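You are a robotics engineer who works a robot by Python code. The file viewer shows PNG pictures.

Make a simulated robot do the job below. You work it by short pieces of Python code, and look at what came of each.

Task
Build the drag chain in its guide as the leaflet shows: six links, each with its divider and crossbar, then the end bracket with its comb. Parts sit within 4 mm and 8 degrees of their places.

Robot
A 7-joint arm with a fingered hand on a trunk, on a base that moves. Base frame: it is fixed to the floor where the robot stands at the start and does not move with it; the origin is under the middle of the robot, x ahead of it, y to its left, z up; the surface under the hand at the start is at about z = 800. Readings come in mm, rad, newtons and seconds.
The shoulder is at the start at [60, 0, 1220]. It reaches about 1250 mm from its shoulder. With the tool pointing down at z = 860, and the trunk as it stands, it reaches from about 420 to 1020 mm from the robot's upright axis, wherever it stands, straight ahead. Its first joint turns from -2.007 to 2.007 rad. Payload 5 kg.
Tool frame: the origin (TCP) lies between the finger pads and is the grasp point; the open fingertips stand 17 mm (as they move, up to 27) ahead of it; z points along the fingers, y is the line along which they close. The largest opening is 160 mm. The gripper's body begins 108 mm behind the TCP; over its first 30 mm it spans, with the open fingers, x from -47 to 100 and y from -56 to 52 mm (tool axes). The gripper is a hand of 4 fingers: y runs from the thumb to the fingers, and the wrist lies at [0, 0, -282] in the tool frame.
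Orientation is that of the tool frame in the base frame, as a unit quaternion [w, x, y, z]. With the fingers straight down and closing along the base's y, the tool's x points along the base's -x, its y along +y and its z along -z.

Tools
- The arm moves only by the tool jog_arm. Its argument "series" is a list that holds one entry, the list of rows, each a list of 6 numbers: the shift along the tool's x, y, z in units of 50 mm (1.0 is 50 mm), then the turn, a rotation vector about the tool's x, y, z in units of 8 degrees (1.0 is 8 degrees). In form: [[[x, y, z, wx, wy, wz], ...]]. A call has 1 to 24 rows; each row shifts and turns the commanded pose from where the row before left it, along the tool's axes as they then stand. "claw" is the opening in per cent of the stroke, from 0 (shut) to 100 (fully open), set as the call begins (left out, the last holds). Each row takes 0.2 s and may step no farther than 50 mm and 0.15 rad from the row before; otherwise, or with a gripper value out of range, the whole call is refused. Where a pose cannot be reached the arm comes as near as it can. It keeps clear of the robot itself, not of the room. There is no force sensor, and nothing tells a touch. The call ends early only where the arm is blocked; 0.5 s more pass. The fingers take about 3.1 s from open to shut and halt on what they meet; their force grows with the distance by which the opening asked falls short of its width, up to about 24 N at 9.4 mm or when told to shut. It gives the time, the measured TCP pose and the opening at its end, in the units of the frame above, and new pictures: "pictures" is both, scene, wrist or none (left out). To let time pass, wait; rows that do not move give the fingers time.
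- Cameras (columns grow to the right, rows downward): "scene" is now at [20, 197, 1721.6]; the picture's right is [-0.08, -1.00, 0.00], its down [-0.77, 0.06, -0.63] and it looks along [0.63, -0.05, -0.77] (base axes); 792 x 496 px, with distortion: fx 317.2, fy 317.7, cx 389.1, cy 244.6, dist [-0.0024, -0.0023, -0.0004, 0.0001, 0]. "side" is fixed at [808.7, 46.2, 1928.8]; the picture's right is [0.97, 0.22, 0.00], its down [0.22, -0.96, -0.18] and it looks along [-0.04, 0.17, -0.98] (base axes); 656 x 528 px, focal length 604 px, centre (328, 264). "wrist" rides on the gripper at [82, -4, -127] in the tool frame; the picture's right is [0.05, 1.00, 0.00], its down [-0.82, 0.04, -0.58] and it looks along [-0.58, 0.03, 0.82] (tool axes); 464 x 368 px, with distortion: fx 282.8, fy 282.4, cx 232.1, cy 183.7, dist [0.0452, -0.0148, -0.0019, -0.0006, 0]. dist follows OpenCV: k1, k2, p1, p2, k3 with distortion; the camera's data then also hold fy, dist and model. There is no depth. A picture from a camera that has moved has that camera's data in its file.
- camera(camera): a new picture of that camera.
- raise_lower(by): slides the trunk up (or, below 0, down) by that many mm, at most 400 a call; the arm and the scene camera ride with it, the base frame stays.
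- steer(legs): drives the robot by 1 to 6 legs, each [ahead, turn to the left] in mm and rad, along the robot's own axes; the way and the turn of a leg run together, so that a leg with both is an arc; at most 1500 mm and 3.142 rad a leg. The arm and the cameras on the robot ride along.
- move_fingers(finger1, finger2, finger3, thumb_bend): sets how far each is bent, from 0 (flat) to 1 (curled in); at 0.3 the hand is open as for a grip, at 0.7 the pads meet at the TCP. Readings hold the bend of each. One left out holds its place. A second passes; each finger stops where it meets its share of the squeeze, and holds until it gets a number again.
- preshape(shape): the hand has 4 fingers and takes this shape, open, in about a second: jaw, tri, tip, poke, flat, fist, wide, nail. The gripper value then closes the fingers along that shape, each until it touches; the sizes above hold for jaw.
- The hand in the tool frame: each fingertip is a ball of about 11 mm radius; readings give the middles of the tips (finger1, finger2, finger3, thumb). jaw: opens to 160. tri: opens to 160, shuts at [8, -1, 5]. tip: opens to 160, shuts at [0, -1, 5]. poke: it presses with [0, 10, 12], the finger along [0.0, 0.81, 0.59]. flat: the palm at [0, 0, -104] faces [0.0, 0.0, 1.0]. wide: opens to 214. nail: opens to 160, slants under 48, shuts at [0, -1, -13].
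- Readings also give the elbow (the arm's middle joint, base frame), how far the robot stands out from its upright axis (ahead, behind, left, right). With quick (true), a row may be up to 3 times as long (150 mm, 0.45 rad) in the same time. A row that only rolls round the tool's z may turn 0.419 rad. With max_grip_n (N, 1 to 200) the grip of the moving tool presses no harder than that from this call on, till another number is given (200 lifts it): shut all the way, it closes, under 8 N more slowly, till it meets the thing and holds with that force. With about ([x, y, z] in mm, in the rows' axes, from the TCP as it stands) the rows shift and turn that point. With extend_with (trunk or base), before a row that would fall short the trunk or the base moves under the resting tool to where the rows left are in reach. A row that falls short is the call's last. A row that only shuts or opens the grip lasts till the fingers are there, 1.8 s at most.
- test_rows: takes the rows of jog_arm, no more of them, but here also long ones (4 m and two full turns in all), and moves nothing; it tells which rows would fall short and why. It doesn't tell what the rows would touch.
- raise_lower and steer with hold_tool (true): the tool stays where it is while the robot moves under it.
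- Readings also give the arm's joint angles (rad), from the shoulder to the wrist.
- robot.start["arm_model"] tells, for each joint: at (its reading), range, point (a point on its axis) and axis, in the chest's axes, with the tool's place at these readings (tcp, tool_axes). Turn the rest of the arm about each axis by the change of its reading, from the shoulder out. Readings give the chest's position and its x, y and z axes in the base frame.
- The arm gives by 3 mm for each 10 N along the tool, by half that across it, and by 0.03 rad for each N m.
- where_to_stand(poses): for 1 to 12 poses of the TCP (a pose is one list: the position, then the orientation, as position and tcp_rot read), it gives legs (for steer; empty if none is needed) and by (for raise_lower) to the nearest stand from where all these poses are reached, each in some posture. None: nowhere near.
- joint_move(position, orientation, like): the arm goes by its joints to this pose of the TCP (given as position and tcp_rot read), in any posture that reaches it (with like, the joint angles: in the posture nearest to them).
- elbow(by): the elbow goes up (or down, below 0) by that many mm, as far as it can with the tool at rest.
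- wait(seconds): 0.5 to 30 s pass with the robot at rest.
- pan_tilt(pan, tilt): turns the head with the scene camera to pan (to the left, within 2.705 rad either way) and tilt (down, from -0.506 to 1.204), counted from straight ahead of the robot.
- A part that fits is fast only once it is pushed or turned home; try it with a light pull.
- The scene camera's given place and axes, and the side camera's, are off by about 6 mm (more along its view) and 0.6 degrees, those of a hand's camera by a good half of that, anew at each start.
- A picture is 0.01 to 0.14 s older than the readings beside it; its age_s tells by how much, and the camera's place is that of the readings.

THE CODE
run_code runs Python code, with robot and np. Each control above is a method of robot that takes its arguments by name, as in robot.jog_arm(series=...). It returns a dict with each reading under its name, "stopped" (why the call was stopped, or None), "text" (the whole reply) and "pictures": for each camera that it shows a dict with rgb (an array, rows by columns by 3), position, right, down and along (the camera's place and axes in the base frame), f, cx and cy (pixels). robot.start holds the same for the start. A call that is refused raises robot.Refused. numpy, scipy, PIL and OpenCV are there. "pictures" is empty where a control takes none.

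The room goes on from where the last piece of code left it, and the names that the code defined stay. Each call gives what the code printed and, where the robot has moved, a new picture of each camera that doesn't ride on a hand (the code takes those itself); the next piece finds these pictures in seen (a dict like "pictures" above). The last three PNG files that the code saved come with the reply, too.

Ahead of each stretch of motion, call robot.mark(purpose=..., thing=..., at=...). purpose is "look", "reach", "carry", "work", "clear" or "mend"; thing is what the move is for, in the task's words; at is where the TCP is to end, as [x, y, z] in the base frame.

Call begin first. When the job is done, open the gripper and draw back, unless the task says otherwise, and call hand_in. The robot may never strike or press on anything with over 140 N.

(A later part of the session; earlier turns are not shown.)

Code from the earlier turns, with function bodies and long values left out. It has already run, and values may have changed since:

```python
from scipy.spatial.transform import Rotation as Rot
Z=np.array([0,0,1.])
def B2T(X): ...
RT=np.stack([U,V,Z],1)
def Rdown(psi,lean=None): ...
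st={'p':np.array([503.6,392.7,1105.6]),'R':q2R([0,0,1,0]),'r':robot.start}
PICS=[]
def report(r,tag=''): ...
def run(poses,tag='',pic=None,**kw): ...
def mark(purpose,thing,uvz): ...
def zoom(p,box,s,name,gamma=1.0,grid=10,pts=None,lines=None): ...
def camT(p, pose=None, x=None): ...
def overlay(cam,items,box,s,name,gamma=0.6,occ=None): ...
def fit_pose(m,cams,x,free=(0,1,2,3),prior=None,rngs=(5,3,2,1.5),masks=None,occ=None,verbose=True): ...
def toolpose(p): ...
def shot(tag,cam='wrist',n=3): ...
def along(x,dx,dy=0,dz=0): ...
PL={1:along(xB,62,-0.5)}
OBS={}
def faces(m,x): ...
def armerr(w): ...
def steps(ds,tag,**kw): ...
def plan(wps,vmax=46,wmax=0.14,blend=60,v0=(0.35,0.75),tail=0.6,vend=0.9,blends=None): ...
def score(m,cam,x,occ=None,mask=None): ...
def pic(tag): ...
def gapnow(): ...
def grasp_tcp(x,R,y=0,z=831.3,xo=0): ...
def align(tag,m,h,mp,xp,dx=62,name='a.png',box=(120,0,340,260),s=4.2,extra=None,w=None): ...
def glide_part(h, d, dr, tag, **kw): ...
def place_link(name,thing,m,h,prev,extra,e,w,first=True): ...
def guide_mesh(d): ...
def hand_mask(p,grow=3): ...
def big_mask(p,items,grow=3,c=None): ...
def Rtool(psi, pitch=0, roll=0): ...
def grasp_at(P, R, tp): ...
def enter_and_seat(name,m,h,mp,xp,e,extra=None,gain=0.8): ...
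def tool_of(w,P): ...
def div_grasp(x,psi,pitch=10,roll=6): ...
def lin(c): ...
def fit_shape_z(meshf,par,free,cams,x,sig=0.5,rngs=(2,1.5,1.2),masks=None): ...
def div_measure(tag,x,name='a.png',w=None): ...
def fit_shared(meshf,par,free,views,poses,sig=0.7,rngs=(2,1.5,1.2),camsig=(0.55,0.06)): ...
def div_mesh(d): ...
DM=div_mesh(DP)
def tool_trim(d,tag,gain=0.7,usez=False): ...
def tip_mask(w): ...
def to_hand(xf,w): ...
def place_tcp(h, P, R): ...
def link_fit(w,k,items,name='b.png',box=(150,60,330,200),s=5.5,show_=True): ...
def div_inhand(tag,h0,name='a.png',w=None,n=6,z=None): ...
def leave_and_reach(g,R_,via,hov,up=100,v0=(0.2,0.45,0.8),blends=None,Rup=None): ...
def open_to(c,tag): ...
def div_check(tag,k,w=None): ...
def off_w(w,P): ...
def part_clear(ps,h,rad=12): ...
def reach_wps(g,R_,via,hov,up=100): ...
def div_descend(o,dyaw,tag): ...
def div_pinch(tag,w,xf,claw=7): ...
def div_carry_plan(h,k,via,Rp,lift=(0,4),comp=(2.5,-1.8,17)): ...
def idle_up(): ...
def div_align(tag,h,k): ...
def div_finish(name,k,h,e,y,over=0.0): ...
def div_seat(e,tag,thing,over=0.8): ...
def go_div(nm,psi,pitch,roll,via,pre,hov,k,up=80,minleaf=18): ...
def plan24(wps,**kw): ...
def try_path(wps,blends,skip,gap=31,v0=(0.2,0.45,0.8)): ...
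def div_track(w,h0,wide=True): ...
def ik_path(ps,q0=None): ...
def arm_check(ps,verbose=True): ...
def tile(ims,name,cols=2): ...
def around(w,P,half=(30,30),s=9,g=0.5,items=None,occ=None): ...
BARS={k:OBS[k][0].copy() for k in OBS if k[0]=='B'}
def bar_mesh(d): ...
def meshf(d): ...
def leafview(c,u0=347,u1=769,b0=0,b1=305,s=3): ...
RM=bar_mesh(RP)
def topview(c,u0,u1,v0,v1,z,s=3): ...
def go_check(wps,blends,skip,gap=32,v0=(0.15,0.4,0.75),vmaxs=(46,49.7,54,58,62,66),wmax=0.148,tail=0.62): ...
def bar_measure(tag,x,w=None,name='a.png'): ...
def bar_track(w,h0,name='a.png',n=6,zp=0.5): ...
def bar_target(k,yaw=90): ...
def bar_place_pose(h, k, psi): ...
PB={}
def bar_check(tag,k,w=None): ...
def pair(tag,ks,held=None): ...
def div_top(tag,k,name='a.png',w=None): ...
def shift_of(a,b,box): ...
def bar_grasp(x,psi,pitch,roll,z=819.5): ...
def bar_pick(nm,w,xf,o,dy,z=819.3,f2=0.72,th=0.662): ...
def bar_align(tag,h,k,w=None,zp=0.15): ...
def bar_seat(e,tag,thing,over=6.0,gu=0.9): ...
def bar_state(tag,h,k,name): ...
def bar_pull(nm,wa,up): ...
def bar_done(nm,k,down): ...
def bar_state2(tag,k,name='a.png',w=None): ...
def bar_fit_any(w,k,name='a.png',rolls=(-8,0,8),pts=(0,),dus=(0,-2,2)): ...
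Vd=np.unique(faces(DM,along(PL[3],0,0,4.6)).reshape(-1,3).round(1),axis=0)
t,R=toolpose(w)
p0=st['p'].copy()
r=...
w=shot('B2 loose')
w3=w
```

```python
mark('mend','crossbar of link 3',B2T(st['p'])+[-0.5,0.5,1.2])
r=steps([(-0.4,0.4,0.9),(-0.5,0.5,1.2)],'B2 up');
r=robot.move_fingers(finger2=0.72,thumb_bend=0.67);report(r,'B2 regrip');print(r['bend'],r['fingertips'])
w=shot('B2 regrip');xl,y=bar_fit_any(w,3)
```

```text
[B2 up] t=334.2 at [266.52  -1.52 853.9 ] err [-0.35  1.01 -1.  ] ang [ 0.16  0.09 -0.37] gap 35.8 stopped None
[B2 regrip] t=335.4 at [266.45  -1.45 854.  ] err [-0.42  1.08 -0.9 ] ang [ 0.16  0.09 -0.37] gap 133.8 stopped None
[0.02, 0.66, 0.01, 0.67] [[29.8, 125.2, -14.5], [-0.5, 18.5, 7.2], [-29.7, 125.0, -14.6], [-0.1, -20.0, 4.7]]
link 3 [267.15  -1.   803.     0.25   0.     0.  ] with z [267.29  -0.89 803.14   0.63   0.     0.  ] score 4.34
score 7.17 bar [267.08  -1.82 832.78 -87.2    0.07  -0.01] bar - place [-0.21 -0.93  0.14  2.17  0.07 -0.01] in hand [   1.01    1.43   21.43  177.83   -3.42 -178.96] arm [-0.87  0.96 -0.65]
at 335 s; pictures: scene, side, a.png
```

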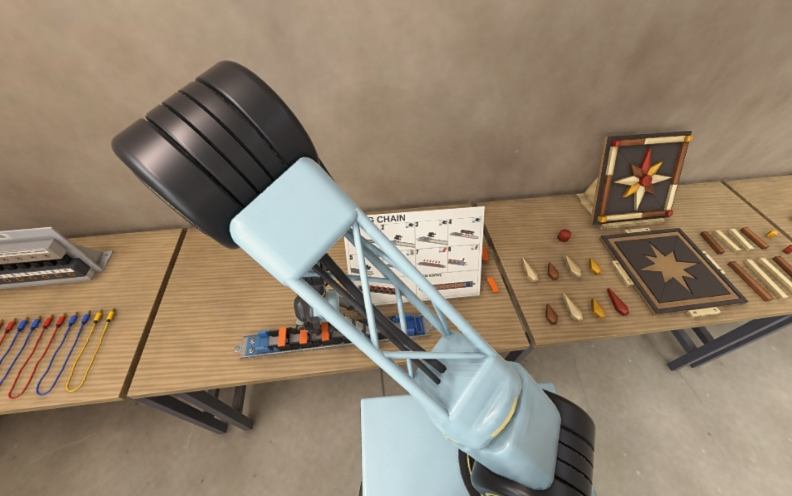

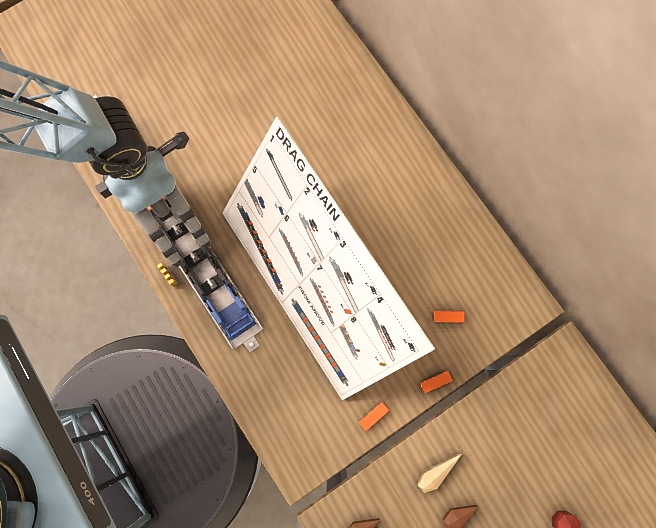

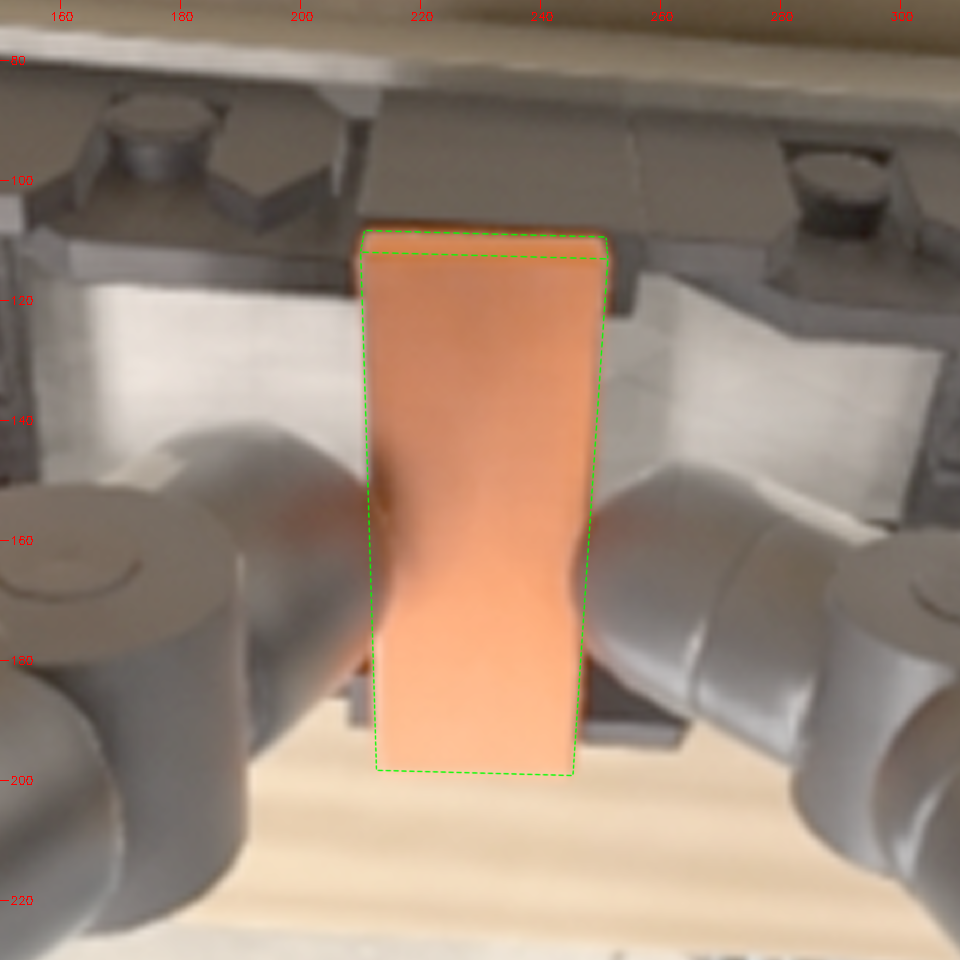

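```python
mark('work','crossbar of link 3',B2T(st['p'])+[0,0,-2])
p0=st['p'].copy();R0=st['R'].copy()
r=run([(p0+RT@np.array([0.2*f,0.1*f,z]),Rot.from_rotvec(-Z*np.radians(2.0)*f).as_matrix()@R0) for z,f in((-0.8,0.6),(-2.4,1),(-4.2,1),(-5.2,1),(-5.5,1))],'B2 press');print(r['fingertips'])
wa=shot('B2 press');xl,y=bar_fit_any(wa,3)
```

```text
[B2 press] t=337.0 at [269.67  -0.2  850.7 ] err [2.61 2.23 1.3 ] ang [ 0.09  0.19 -0.12] gap 135.5 stopped None
[[29.8, 125.2, -14.5], [0.0, 18.6, 6.1], [-29.7, 125.0, -14.6], [1.0, -21.1, 4.9]]
link 3 [268.95  -0.97 803.     0.25   0.     0.  ] with z [268.88  -1.22 802.47   0.09   0.     0.  ] score 4.43
score 7.29 bar [268.52  -0.72 833.04 -89.01   0.88  -1.21] bar - place [-0.35  0.5   1.07  0.9   0.88 -1.21] in hand [  0.96   0.78  17.42 177.74  -4.29 179.86] arm [0.97 1.82 1.09]
at 337 s; pictures: scene, side, a.png
```

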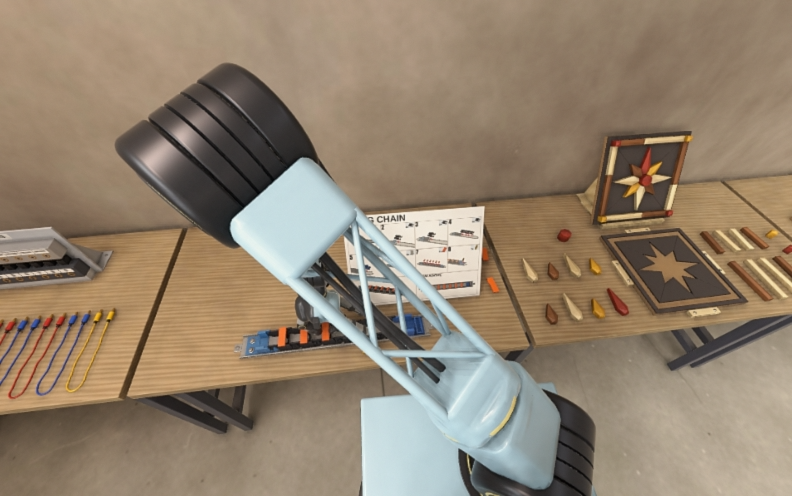

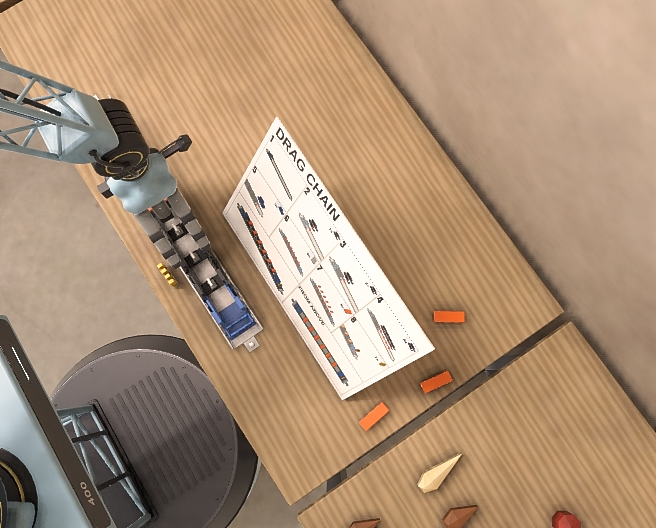

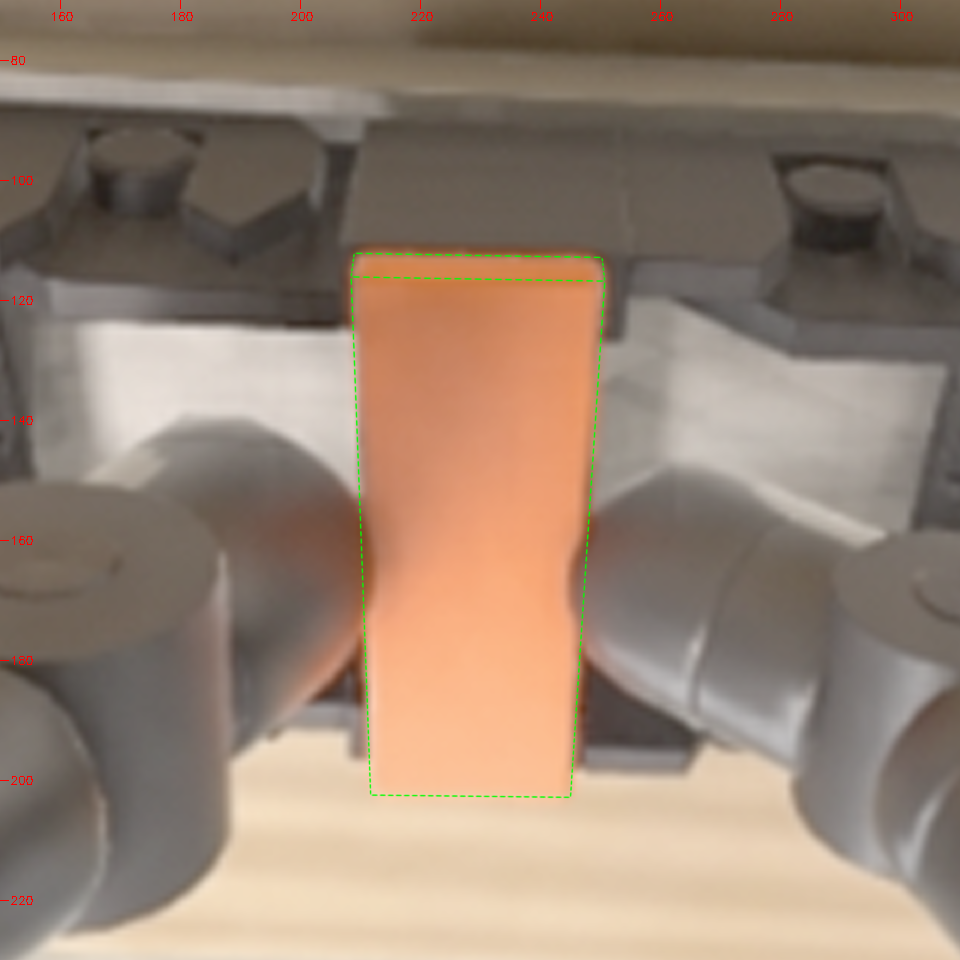

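```python
r=steps([(-0.6,0,3.5),(-1.0,0,6),(-1.0,0,6.8)],'B2 pull');wb=shot('B2 pull')
print('hand rose %.1f'%(B2T(toolpose(wb)[0])[2]-B2T(toolpose(wa)[0])[2]))
tile([zoom(a,(150,70,310,220),3.9,None,0.55) for a in(wa,wb)],'b.png')
for nm,box in(('bar near',(205,108,255,122)),('bar far',(208,195,250,208)),('link block',(250,98,280,130)),('link pin',(160,88,185,110)),('guide',(215,75,300,92))): print(nm,shift_of(wa,wb,box))
xl,y=bar_fit_any(wb,3)
```

```text
[B2 pull] t=337.9 at [264.65  -0.12 855.6 ] err [-1.41  2.31 -0.6 ] ang [ 0.15  0.04 -0.01] gap 132.7 stopped None
hand rose 5.4
bar near [ 0.98  0.6  -2.6 ]
bar far [ 0.95  0.4  -3.2 ]
link block [ 0.96  0.4  -2.4 ]
link pin [ 0.87  4.4  -4.2 ]
guide [ 0.97  4.4  -3.8 ]
link 3 [266.53  -1.72 803.     0.25   0.     0.  ] with z [266.41  -1.34 804.02   0.15   0.     0.  ] score 3.57
score 7.49 bar [265.56  -1.91 834.23 -88.83  -0.33   1.22] bar - place [-0.84 -0.57  0.7   1.02 -0.33  1.22] in hand [   0.29    1.47   21.68  177.81   -3.1  -177.76] arm [-1.62  1.56 -0.3 ]
at 338 s; pictures: scene, side, b.png, a.png
```

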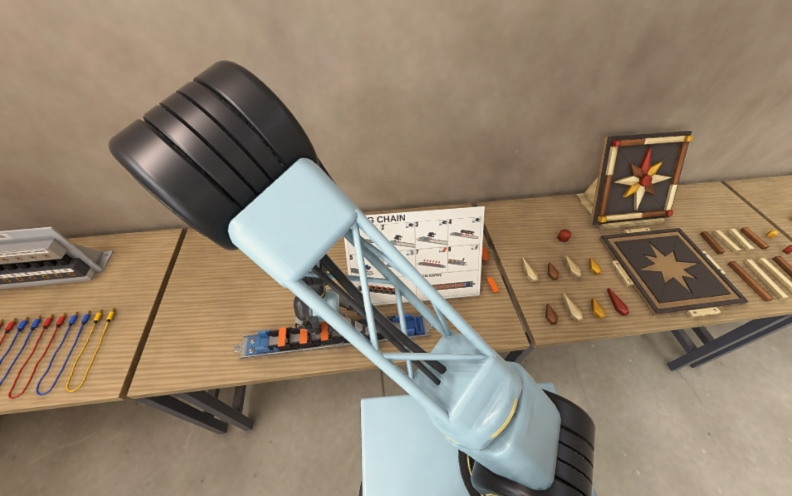

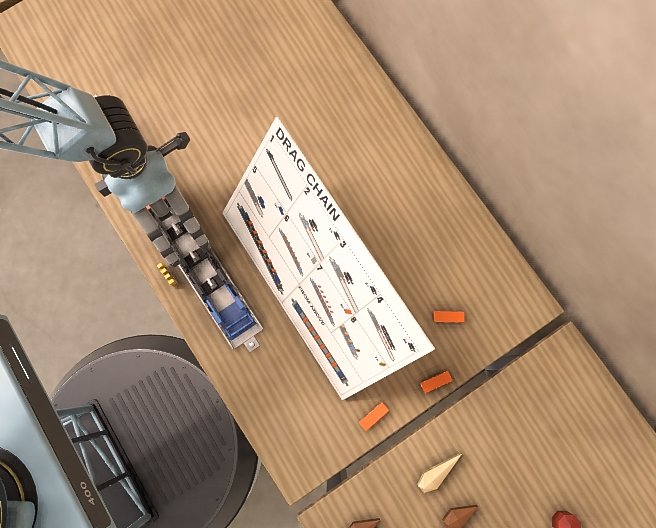

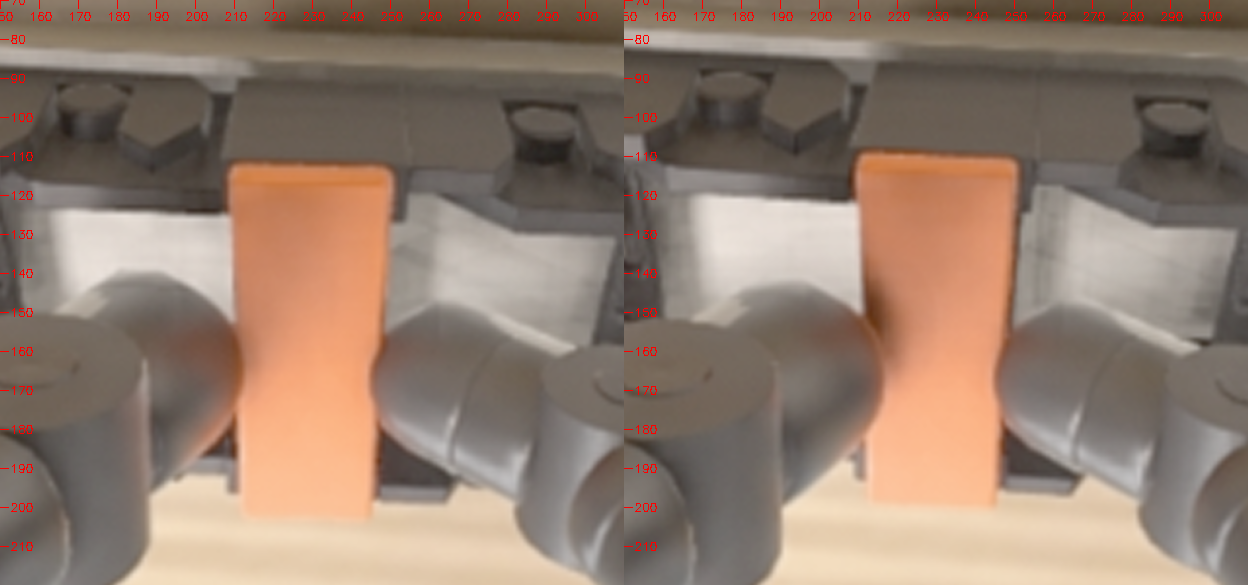

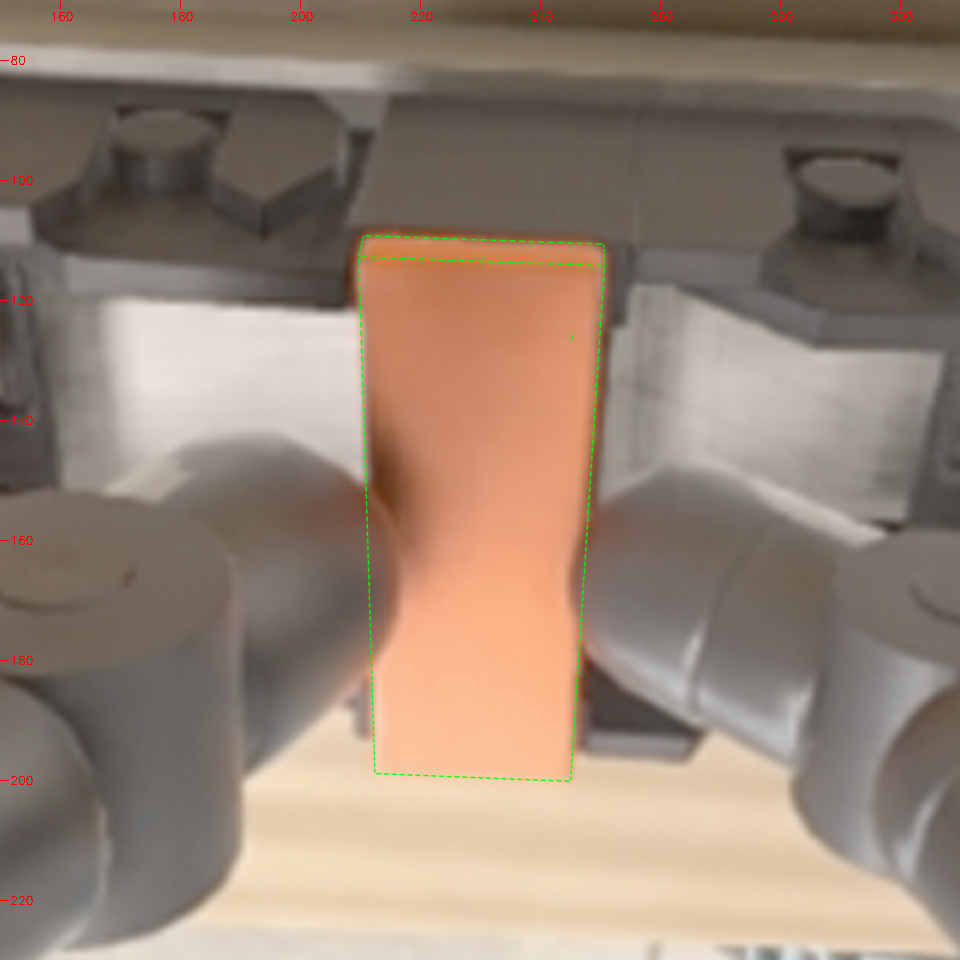

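```python
r=steps([(0.3,0,-3),(0.6,0,-5),(0.6,0,-5.8)],'B2 back')
mark('clear','crossbar of link 3',B2T(st['p']));r=open_to(21.5,'B2 open')
w=shot('B2 open');w=shot('B2 open');xl,y=bar_fit_any(w,3);PB[3]=xl;PL[3][:2]=y[:2];print(st['r']['fingertips'])
```

```text
[B2 back] t=339.0 at [267.92  -2.13 852.  ] err [1.25 0.3  1.6 ] ang [ 0.19  0.14 -0.12] gap 136.8 stopped None
[B2 open] t=339.8 at [266.56  -2.58 850.9 ] err [-0.11 -0.15  0.5 ] ang [ 0.2   0.14 -0.02] gap 16.8 stopped None
link 3 [267.16  -1.76 803.     0.25   0.     0.  ] with z [267.24  -1.76 802.83   0.6    0.     0.  ] score 4.40
score 7.80 bar [266.92  -1.35 833.25 -88.88   1.23   0.16] bar - place [-0.32  0.41  0.92  0.53  1.23  0.16] in hand [   2.91    0.47   17.11  177.75   -4.64 -178.82] arm [ 0.02 -0.8   0.11]
[[29.8, 125.2, -14.5], [-0.1, 18.7, 5.6], [-29.7, 125.0, -14.6], [-0.6, -24.2, 6.7]]
at 340 s; pictures: scene, side, a.png
```

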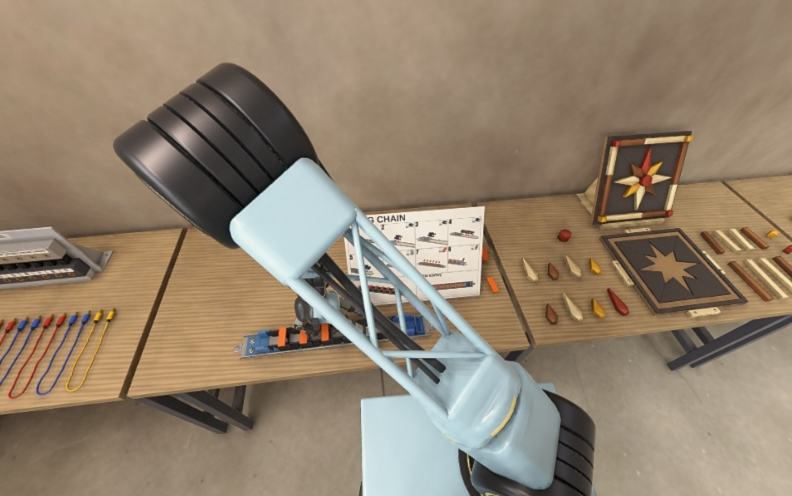

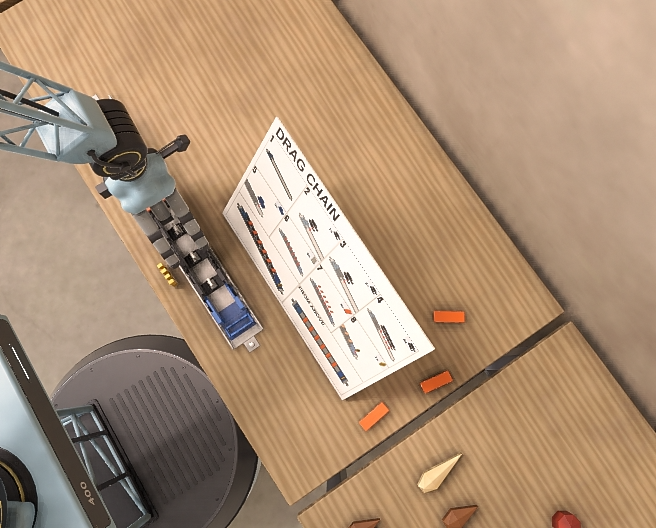

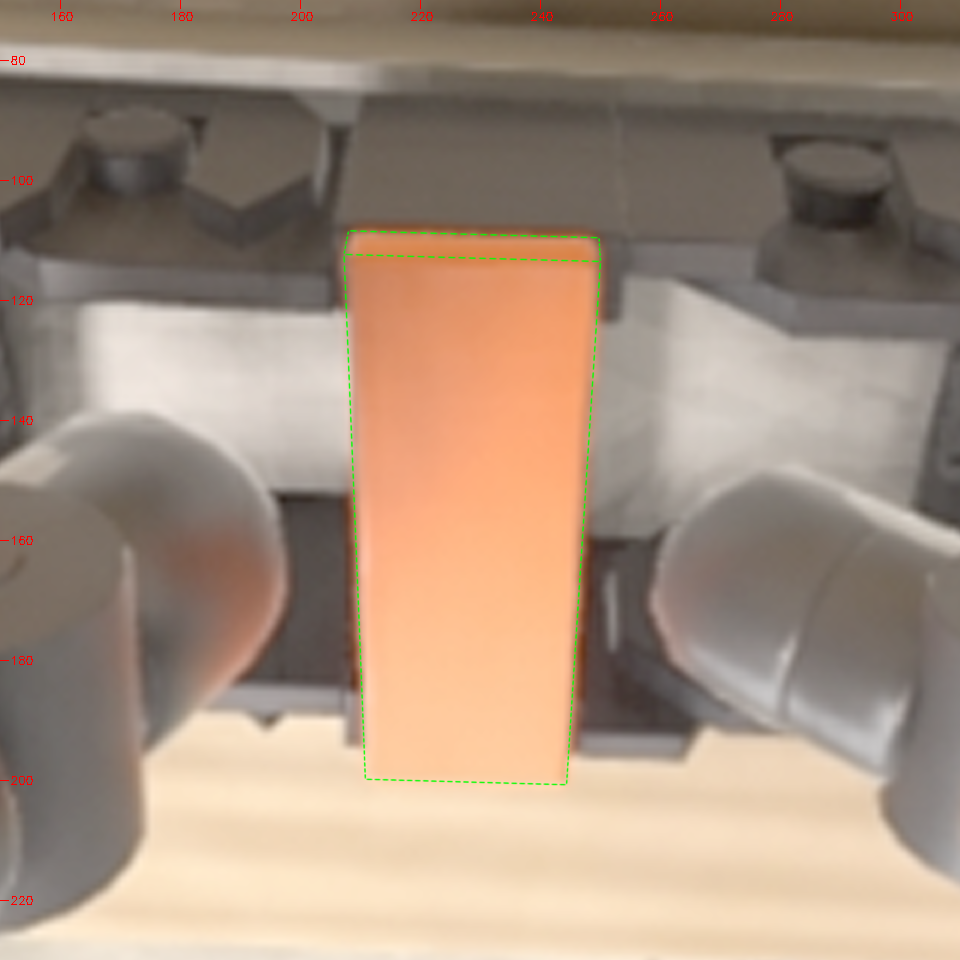

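```python
c0=B2T(st['p'])
for pt in(-6,-8,-10):
    g,R_=bar_grasp(BARS['B4'],55.1,pt,-0.5,z=820.6)
    wps=[(np.r_[c0[:2],897],st['R']),((480,100,1118),Rtool(76,-5,0)),((735,355,1125),Rtool(57,pt,-1)),(g+[0,6,100],R_),(g+[0.5,-0.8,16],R_)]
    ps,kw,cl,fa,ok=go_check(wps,[22,130,110,45],('chain','B4'),wmax=0.2)
```

```text
24 vmax 54 {'leaflet': (38.6, 18, [-30.0, 81.0, -65.0]), 'table': (19.4, 24, [0.0, 26.0, 6.0])}
forearm (60.4, 23) end q [-0.22  1.12 -0.65  1.49  0.82  0.93  1.41] margin [0.85 0.72 1.7  0.35 2.04 0.77 1.35] min|j6| 0.42 max step [0.1  0.08 0.08 0.12 0.07 0.07 0.04] elbow [ 540.   75. 1407.]
every row is in reach
24 vmax 54 {'leaflet': (39.8, 12, [0.0, -28.0, 4.0]), 'table': (19.4, 24, [0.0, 26.0, 6.0])}
forearm (64.8, 23) end q [-0.21  1.13 -0.66  1.46  0.81  0.98  1.42] margin [0.85 0.72 1.7  0.35 2.04 0.72 1.35] min|j6| 0.42 max step [0.1  0.09 0.08 0.13 0.07 0.07 0.04] elbow [ 545.   79. 1400.]
every row is in reach
24 vmax 54 {'leaflet': (39.8, 13, [0.0, 26.0, 6.0]), 'table': (19.5, 24, [0.0, 26.0, 6.0])}
forearm (68.2, 23) end q [-0.2   1.15 -0.66  1.42  0.81  1.03  1.43] margin [0.85 0.72 1.71 0.35 2.04 0.68 1.35] min|j6| 0.42 max step [0.11 0.09 0.08 0.13 0.07 0.07 0.04] elbow [ 549.   82. 1393.]
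every row is in reach
at 340 s; pictures: scene, side
```

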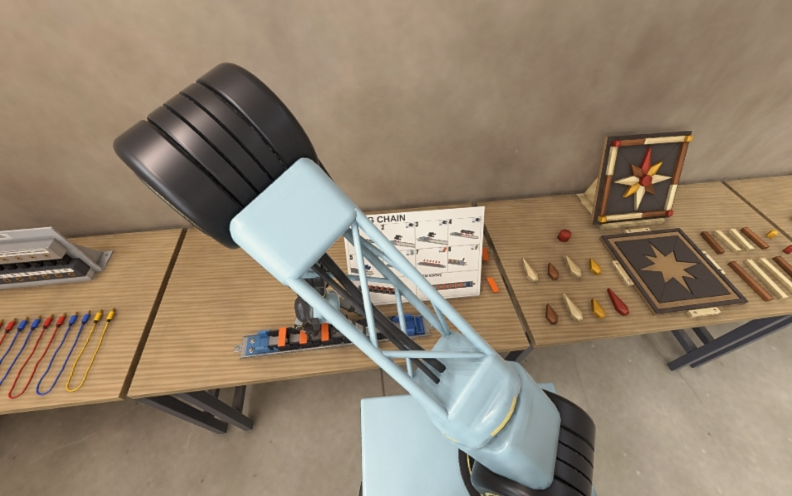

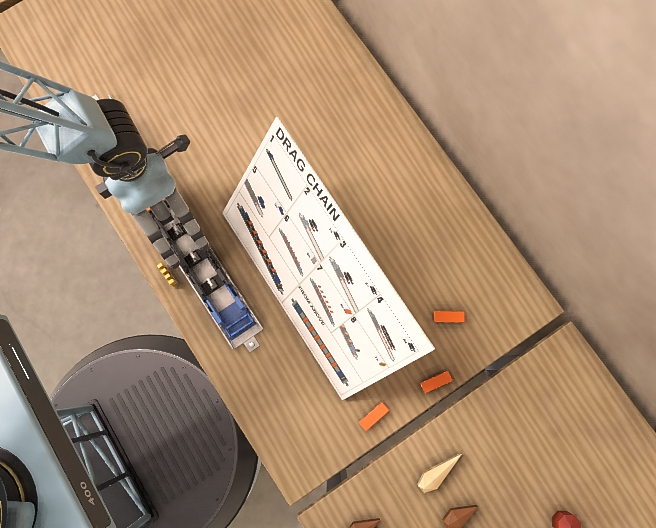

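```python
for k,pt in((4,-6),(5,-6),(5,-10),(5,-14),(6,-10),(6,-15)):
    ps_=plan([((PL[k][0],-2,900),Rtool(90,pt,0)),((PL[k][0],-2,846),Rtool(90,pt,0))]);print(k,pt,end=' ');arm_check(ps_)
pt=-6
g,R_=bar_grasp(BARS['B4'],55.1,pt,-0.5,z=820.6)
wps=[(np.r_[c0[:2],897],st['R']),((480,100,1118),Rtool(76,-5,0)),((735,355,1125),Rtool(57,pt,-1)),(g+[0,6,100],R_),(g+[0.5,-0.8,16],R_)]
ps,kw,cl,fa,ok=go_check(wps,[22,130,110,45],('chain','B4'),wmax=0.2)
assert ok and fa>20 and all(v[0]>12 for k,v in cl.items() if k!='table')
mark('reach','crossbar of link 4',g);r=run(ps,'B4 hover',**kw)
w,xf,o,dy,d=bar_measure('B4 hover',BARS['B4'])
```

```text
4 -6 forearm (157.1, 6) end q [-0.93  0.75 -0.35  2.23  0.82  0.41  1.39] margin [0.92 1.01 2.15 0.33 2.04 1.55 1.49] min|j6| 0.41 max step [0.06 0.04 0.03 0.03 0.04 0.04 0.06] elbow [ 322. -140. 1558.]
5 -6 forearm (156.2, 8) end q [-0.79  0.72 -0.31  2.3   0.84  0.35  1.25] margin [0.93 0.97 2.16 0.26 2.02 1.58 1.5 ] min|j6| 0.35 max step [0.07 0.04 0.05 0.04 0.04 0.05 0.07] elbow [ 363. -112. 1567.]
5 -10 forearm (137.9, 8) end q [-0.81  0.75 -0.35  2.26  0.79  0.45  1.28] margin [0.93 0.99 2.14 0.3  2.04 1.49 1.5 ] min|j6| 0.42 max step [0.06 0.04 0.04 0.03 0.03 0.04 0.06] elbow [ 354. -108. 1558.]
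5 -14 forearm (119.2, 8) end q [-0.81  0.77 -0.38  2.22  0.76  0.55  1.31] margin [0.93 1.01 2.13 0.34 2.04 1.41 1.5 ] min|j6| 0.43 max step [0.06 0.04 0.03 0.02 0.04 0.06 0.05] elbow [ 349. -102. 1549.]
6 -10 forearm (137.9, 9) end q [-0.68  0.73 -0.34  2.31  0.79  0.41  1.15] margin [0.94 0.96 2.14 0.24 2.04 1.53 1.51] min|j6| 0.41 max step [0.07 0.04 0.04 0.04 0.03 0.03 0.07] elbow [ 394.  -84. 1564.]
6 -15 forearm (114.4, 9) end q [-0.7   0.77 -0.39  2.26  0.74  0.54  1.2 ] margin [0.94 0.99 2.12 0.29 2.04 1.42 1.51] min|j6| 0.42 max step [0.07 0.05 0.03 0.03 0.04 0.05 0.06] elbow [ 383.  -78. 1551.]
24 vmax 54 {'leaflet': (38.6, 18, [-30.0, 81.0, -65.0]), 'table': (19.4, 24, [0.0, 26.0, 6.0])}
forearm (60.4, 23) end q [-0.22  1.12 -0.65  1.49  0.82  0.93  1.41] margin [0.85 0.72 1.7  0.35 2.04 0.77 1.35] min|j6| 0.42 max step [0.1  0.08 0.08 0.12 0.07 0.07 0.04] elbow [ 540.   75. 1407.]
every row is in reach
[B4 hover] t=345.5 at [749.94 330.41 835.4 ] err [-1.14  0.06 -1.2 ] ang [-0.2   0.03 -0.01] gap 33.6 stopped None
best [750.02 328.69 799.8   54.64   0.     0.  ] score 7.76
with z [749.7  328.22 798.95] offset [  0.55  -1.47 -17.79] tool [-0.88  1.29  0.09] dyaw -0.4 arm [-1.6   0.46 -1.01]
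at 345 s; pictures: scene, side, a.png
```

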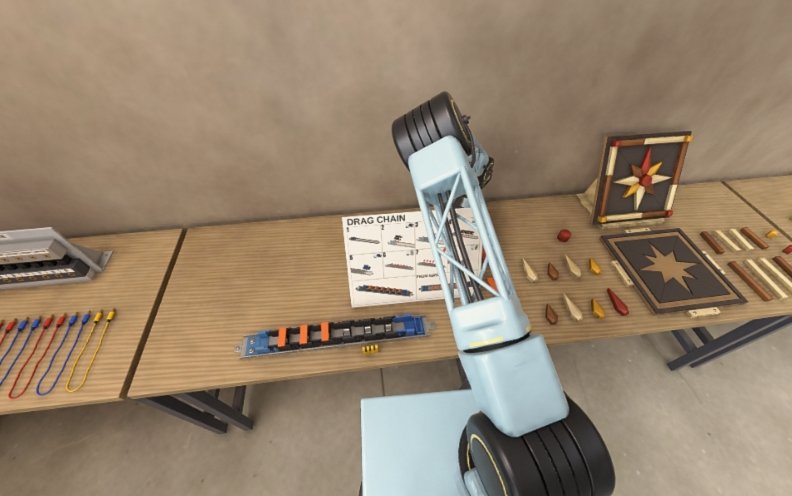

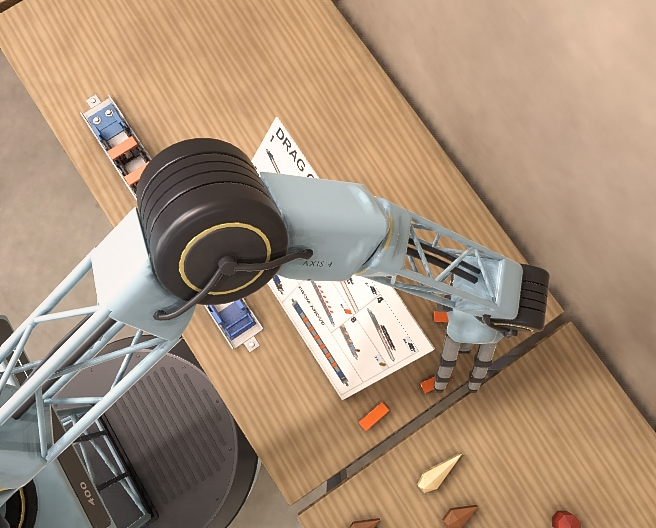

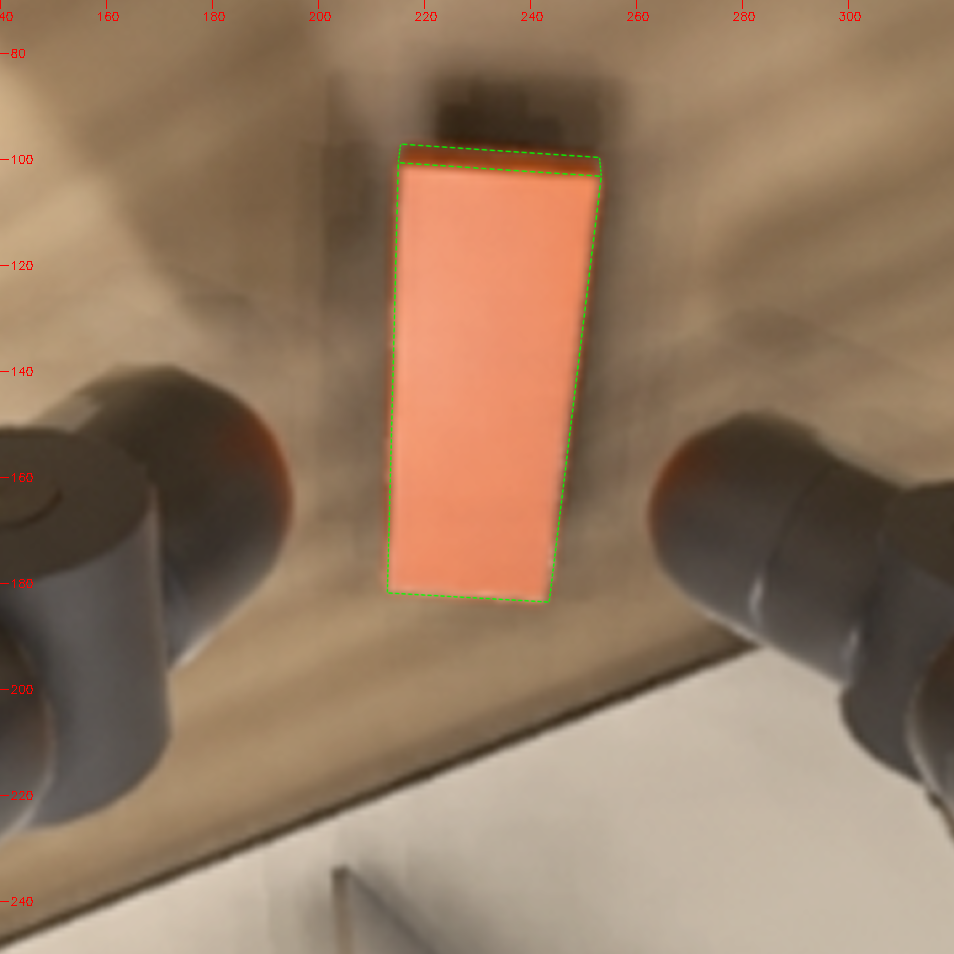

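```python
w,xf,h=bar_pick('B4',w,xf,o,dy,z=820.0,th=0.67)
print(h)
```

```text
[B4 down] t=347.1 at [750.59 330.74 820.2 ] err [-1.04  1.86 -0.81] ang [-0.3   0.08 -0.23] gap 33.6 stopped None
[[29.8, 125.2, -14.5], [0.2, 27.9, 7.4], [-29.7, 125.0, -14.6], [-0.3, -29.7, 5.3]]
best [750.63 328.29 799.8   54.57   0.     0.  ] score 7.79
with z [750.34 327.85 799.08] offset [-0.2  -0.88 -2.18] tool [-0.83  0.35  0.09] dyaw 0.1 arm [-0.79  0.96 -1.01]
z 820.007797530507
[B4 grip] t=348.5 at [750.1  330.83 820.2 ] err [-1.54  1.95 -0.81] ang [-0.39  0.16 -0.23] gap 133.6 stopped None
[0.02, 0.65, 0.01, 0.67] [[29.8, 125.2, -14.5], [-0.3, 18.8, 6.3], [-29.7, 125.0, -14.6], [0.1, -19.8, 4.2]]
best [  1.37   1.38  19.41   0.21   6.6  180.94] score 7.54
top centre in tool [0.11 1.55 8.58] world [751.3  328.42 800.56  54.26  -0.25   1.32]
[  1.37   1.38  19.41   0.21   6.6  180.94]
at 348 s; pictures: scene, side, b.png, a.png
```

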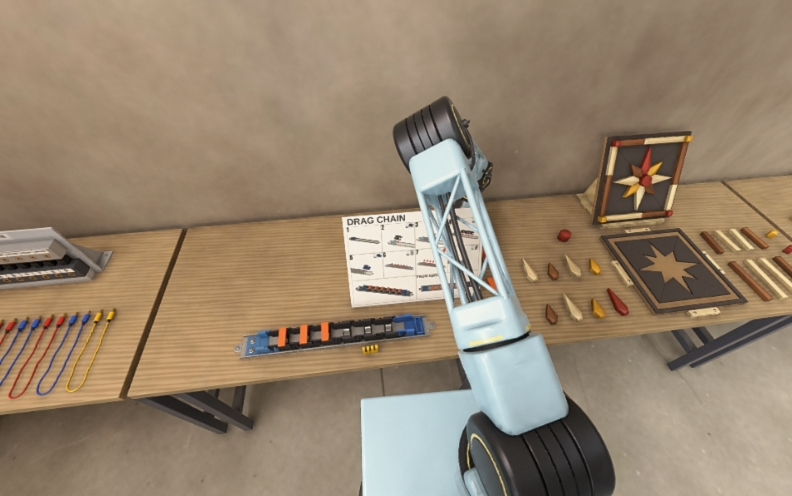

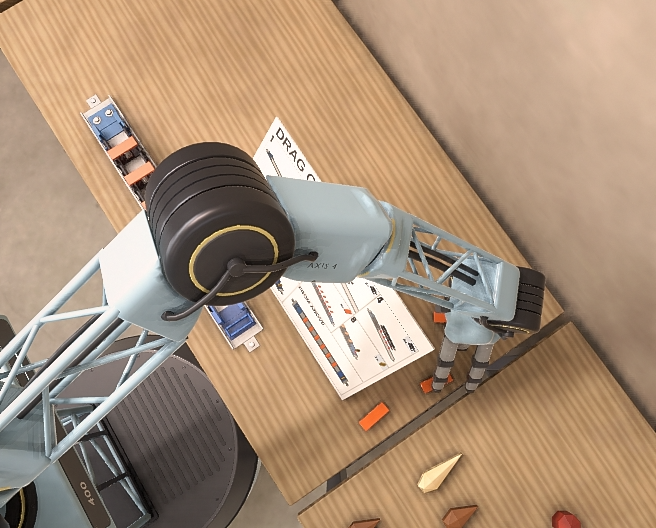

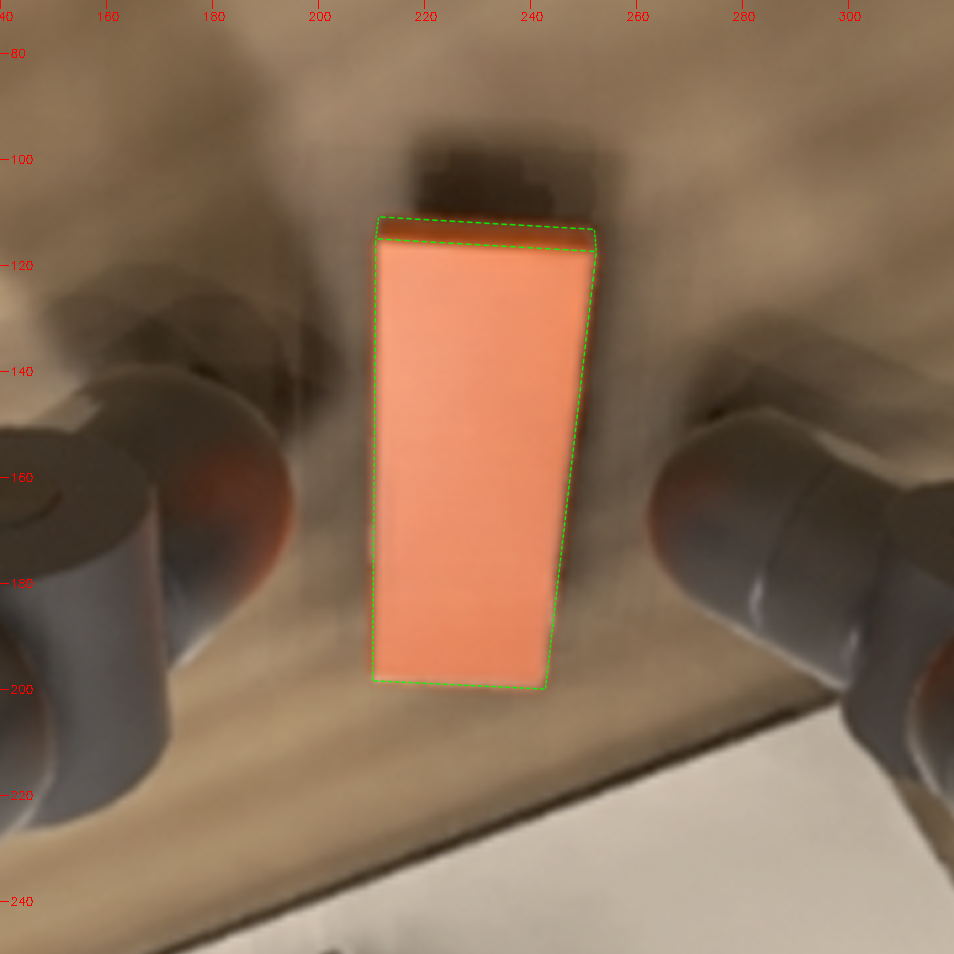

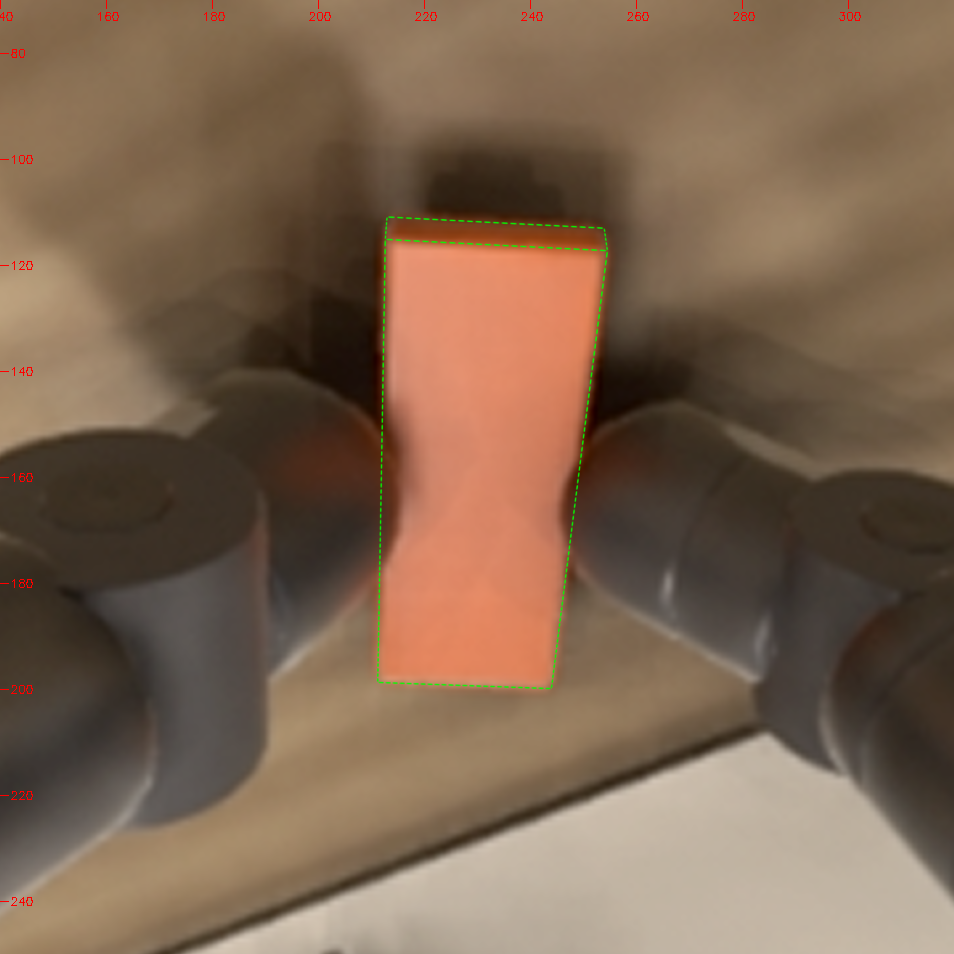

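```python
h4=h.copy();w4g=w
k=4;hp=h.copy();hp[5]=180.3;hp[2]=20.5;tp_,Rp=bar_place_pose(hp,k,90);print(tp_,np.degrees(Rot.from_matrix(Rdown(90).T@Rp).as_rotvec()))
c0=B2T(st['p']);OBS.pop('B4',None)
wps=[(c0+[0,6,95],st['R']),((735,355,1135),Rtool(57,-6,-1)),((510,95,1128),Rtool(78,-6,0)),(tp_+[4,0,70],Rp),(tp_+[1.0,-1,14],Rp)]
ps,kw,cl,fa,ok=go_check(wps,[45,110,130,30],('chain',),wmax=0.2,gap=20);pc=part_clear(ps,h,30);print('part',pc)
assert ok and fa>20 and pc>10 and all(v[0]>8 for k,v in cl.items() if k!='table')
mark('carry','crossbar of link 4',tp_);r=run(ps,'B4 carry',**kw);print(r['fingertips'])
w,h,y,e=bar_align('B4 over 4',h,4)
```

```text
[325.89  -0.37 852.71] [-0.29 -6.6  -0.2 ]
23 vmax 54 {'leaflet': (37.5, 5, [-30.0, 81.0, -65.0]), 'table': (3.9, 0, [0.0, 20.0, 6.0]), 'B5': (14.7, 0, [-30.0, 124.0, -14.0])}
forearm (55.0, 0) end q [-0.99  0.72 -0.42  2.22  0.8   0.47  1.41] margin [0.9  0.71 1.69 0.32 2.04 0.76 1.43] min|j6| 0.47 max step [0.1  0.09 0.08 0.13 0.07 0.07 0.05] elbow [ 318. -160. 1568.]
every row is in reach
part 17.6738180465247
[B4 carry] t=353.6 at [325.2   -0.59 866.1 ] err [-1.69  0.78 -0.61] ang [-0.37  0.04 -0.23] gap 132.0 stopped None
[[29.8, 125.2, -14.5], [0.2, 19.5, 8.8], [-29.7, 125.0, -14.6], [0.2, -17.9, 3.8]]
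best [  2.31   1.34  19.44   0.46   6.99 187.02] score 6.57
top centre in tool [0.99 2.66 8.7 ] world [326.75  -0.73 846.01  89.58  -0.11   6.75]
link 4 [328.5   -1.22 802.9   -0.08   0.     0.  ] with z [328.65  -1.26 802.66   0.31   0.     0.  ] score 4.52
bar - place [-1.12  0.51 13.8  -0.73 -0.11  6.75] arm [-1.55  0.67 -1.13]
at 354 s; pictures: scene, side, a.png, b.png
```

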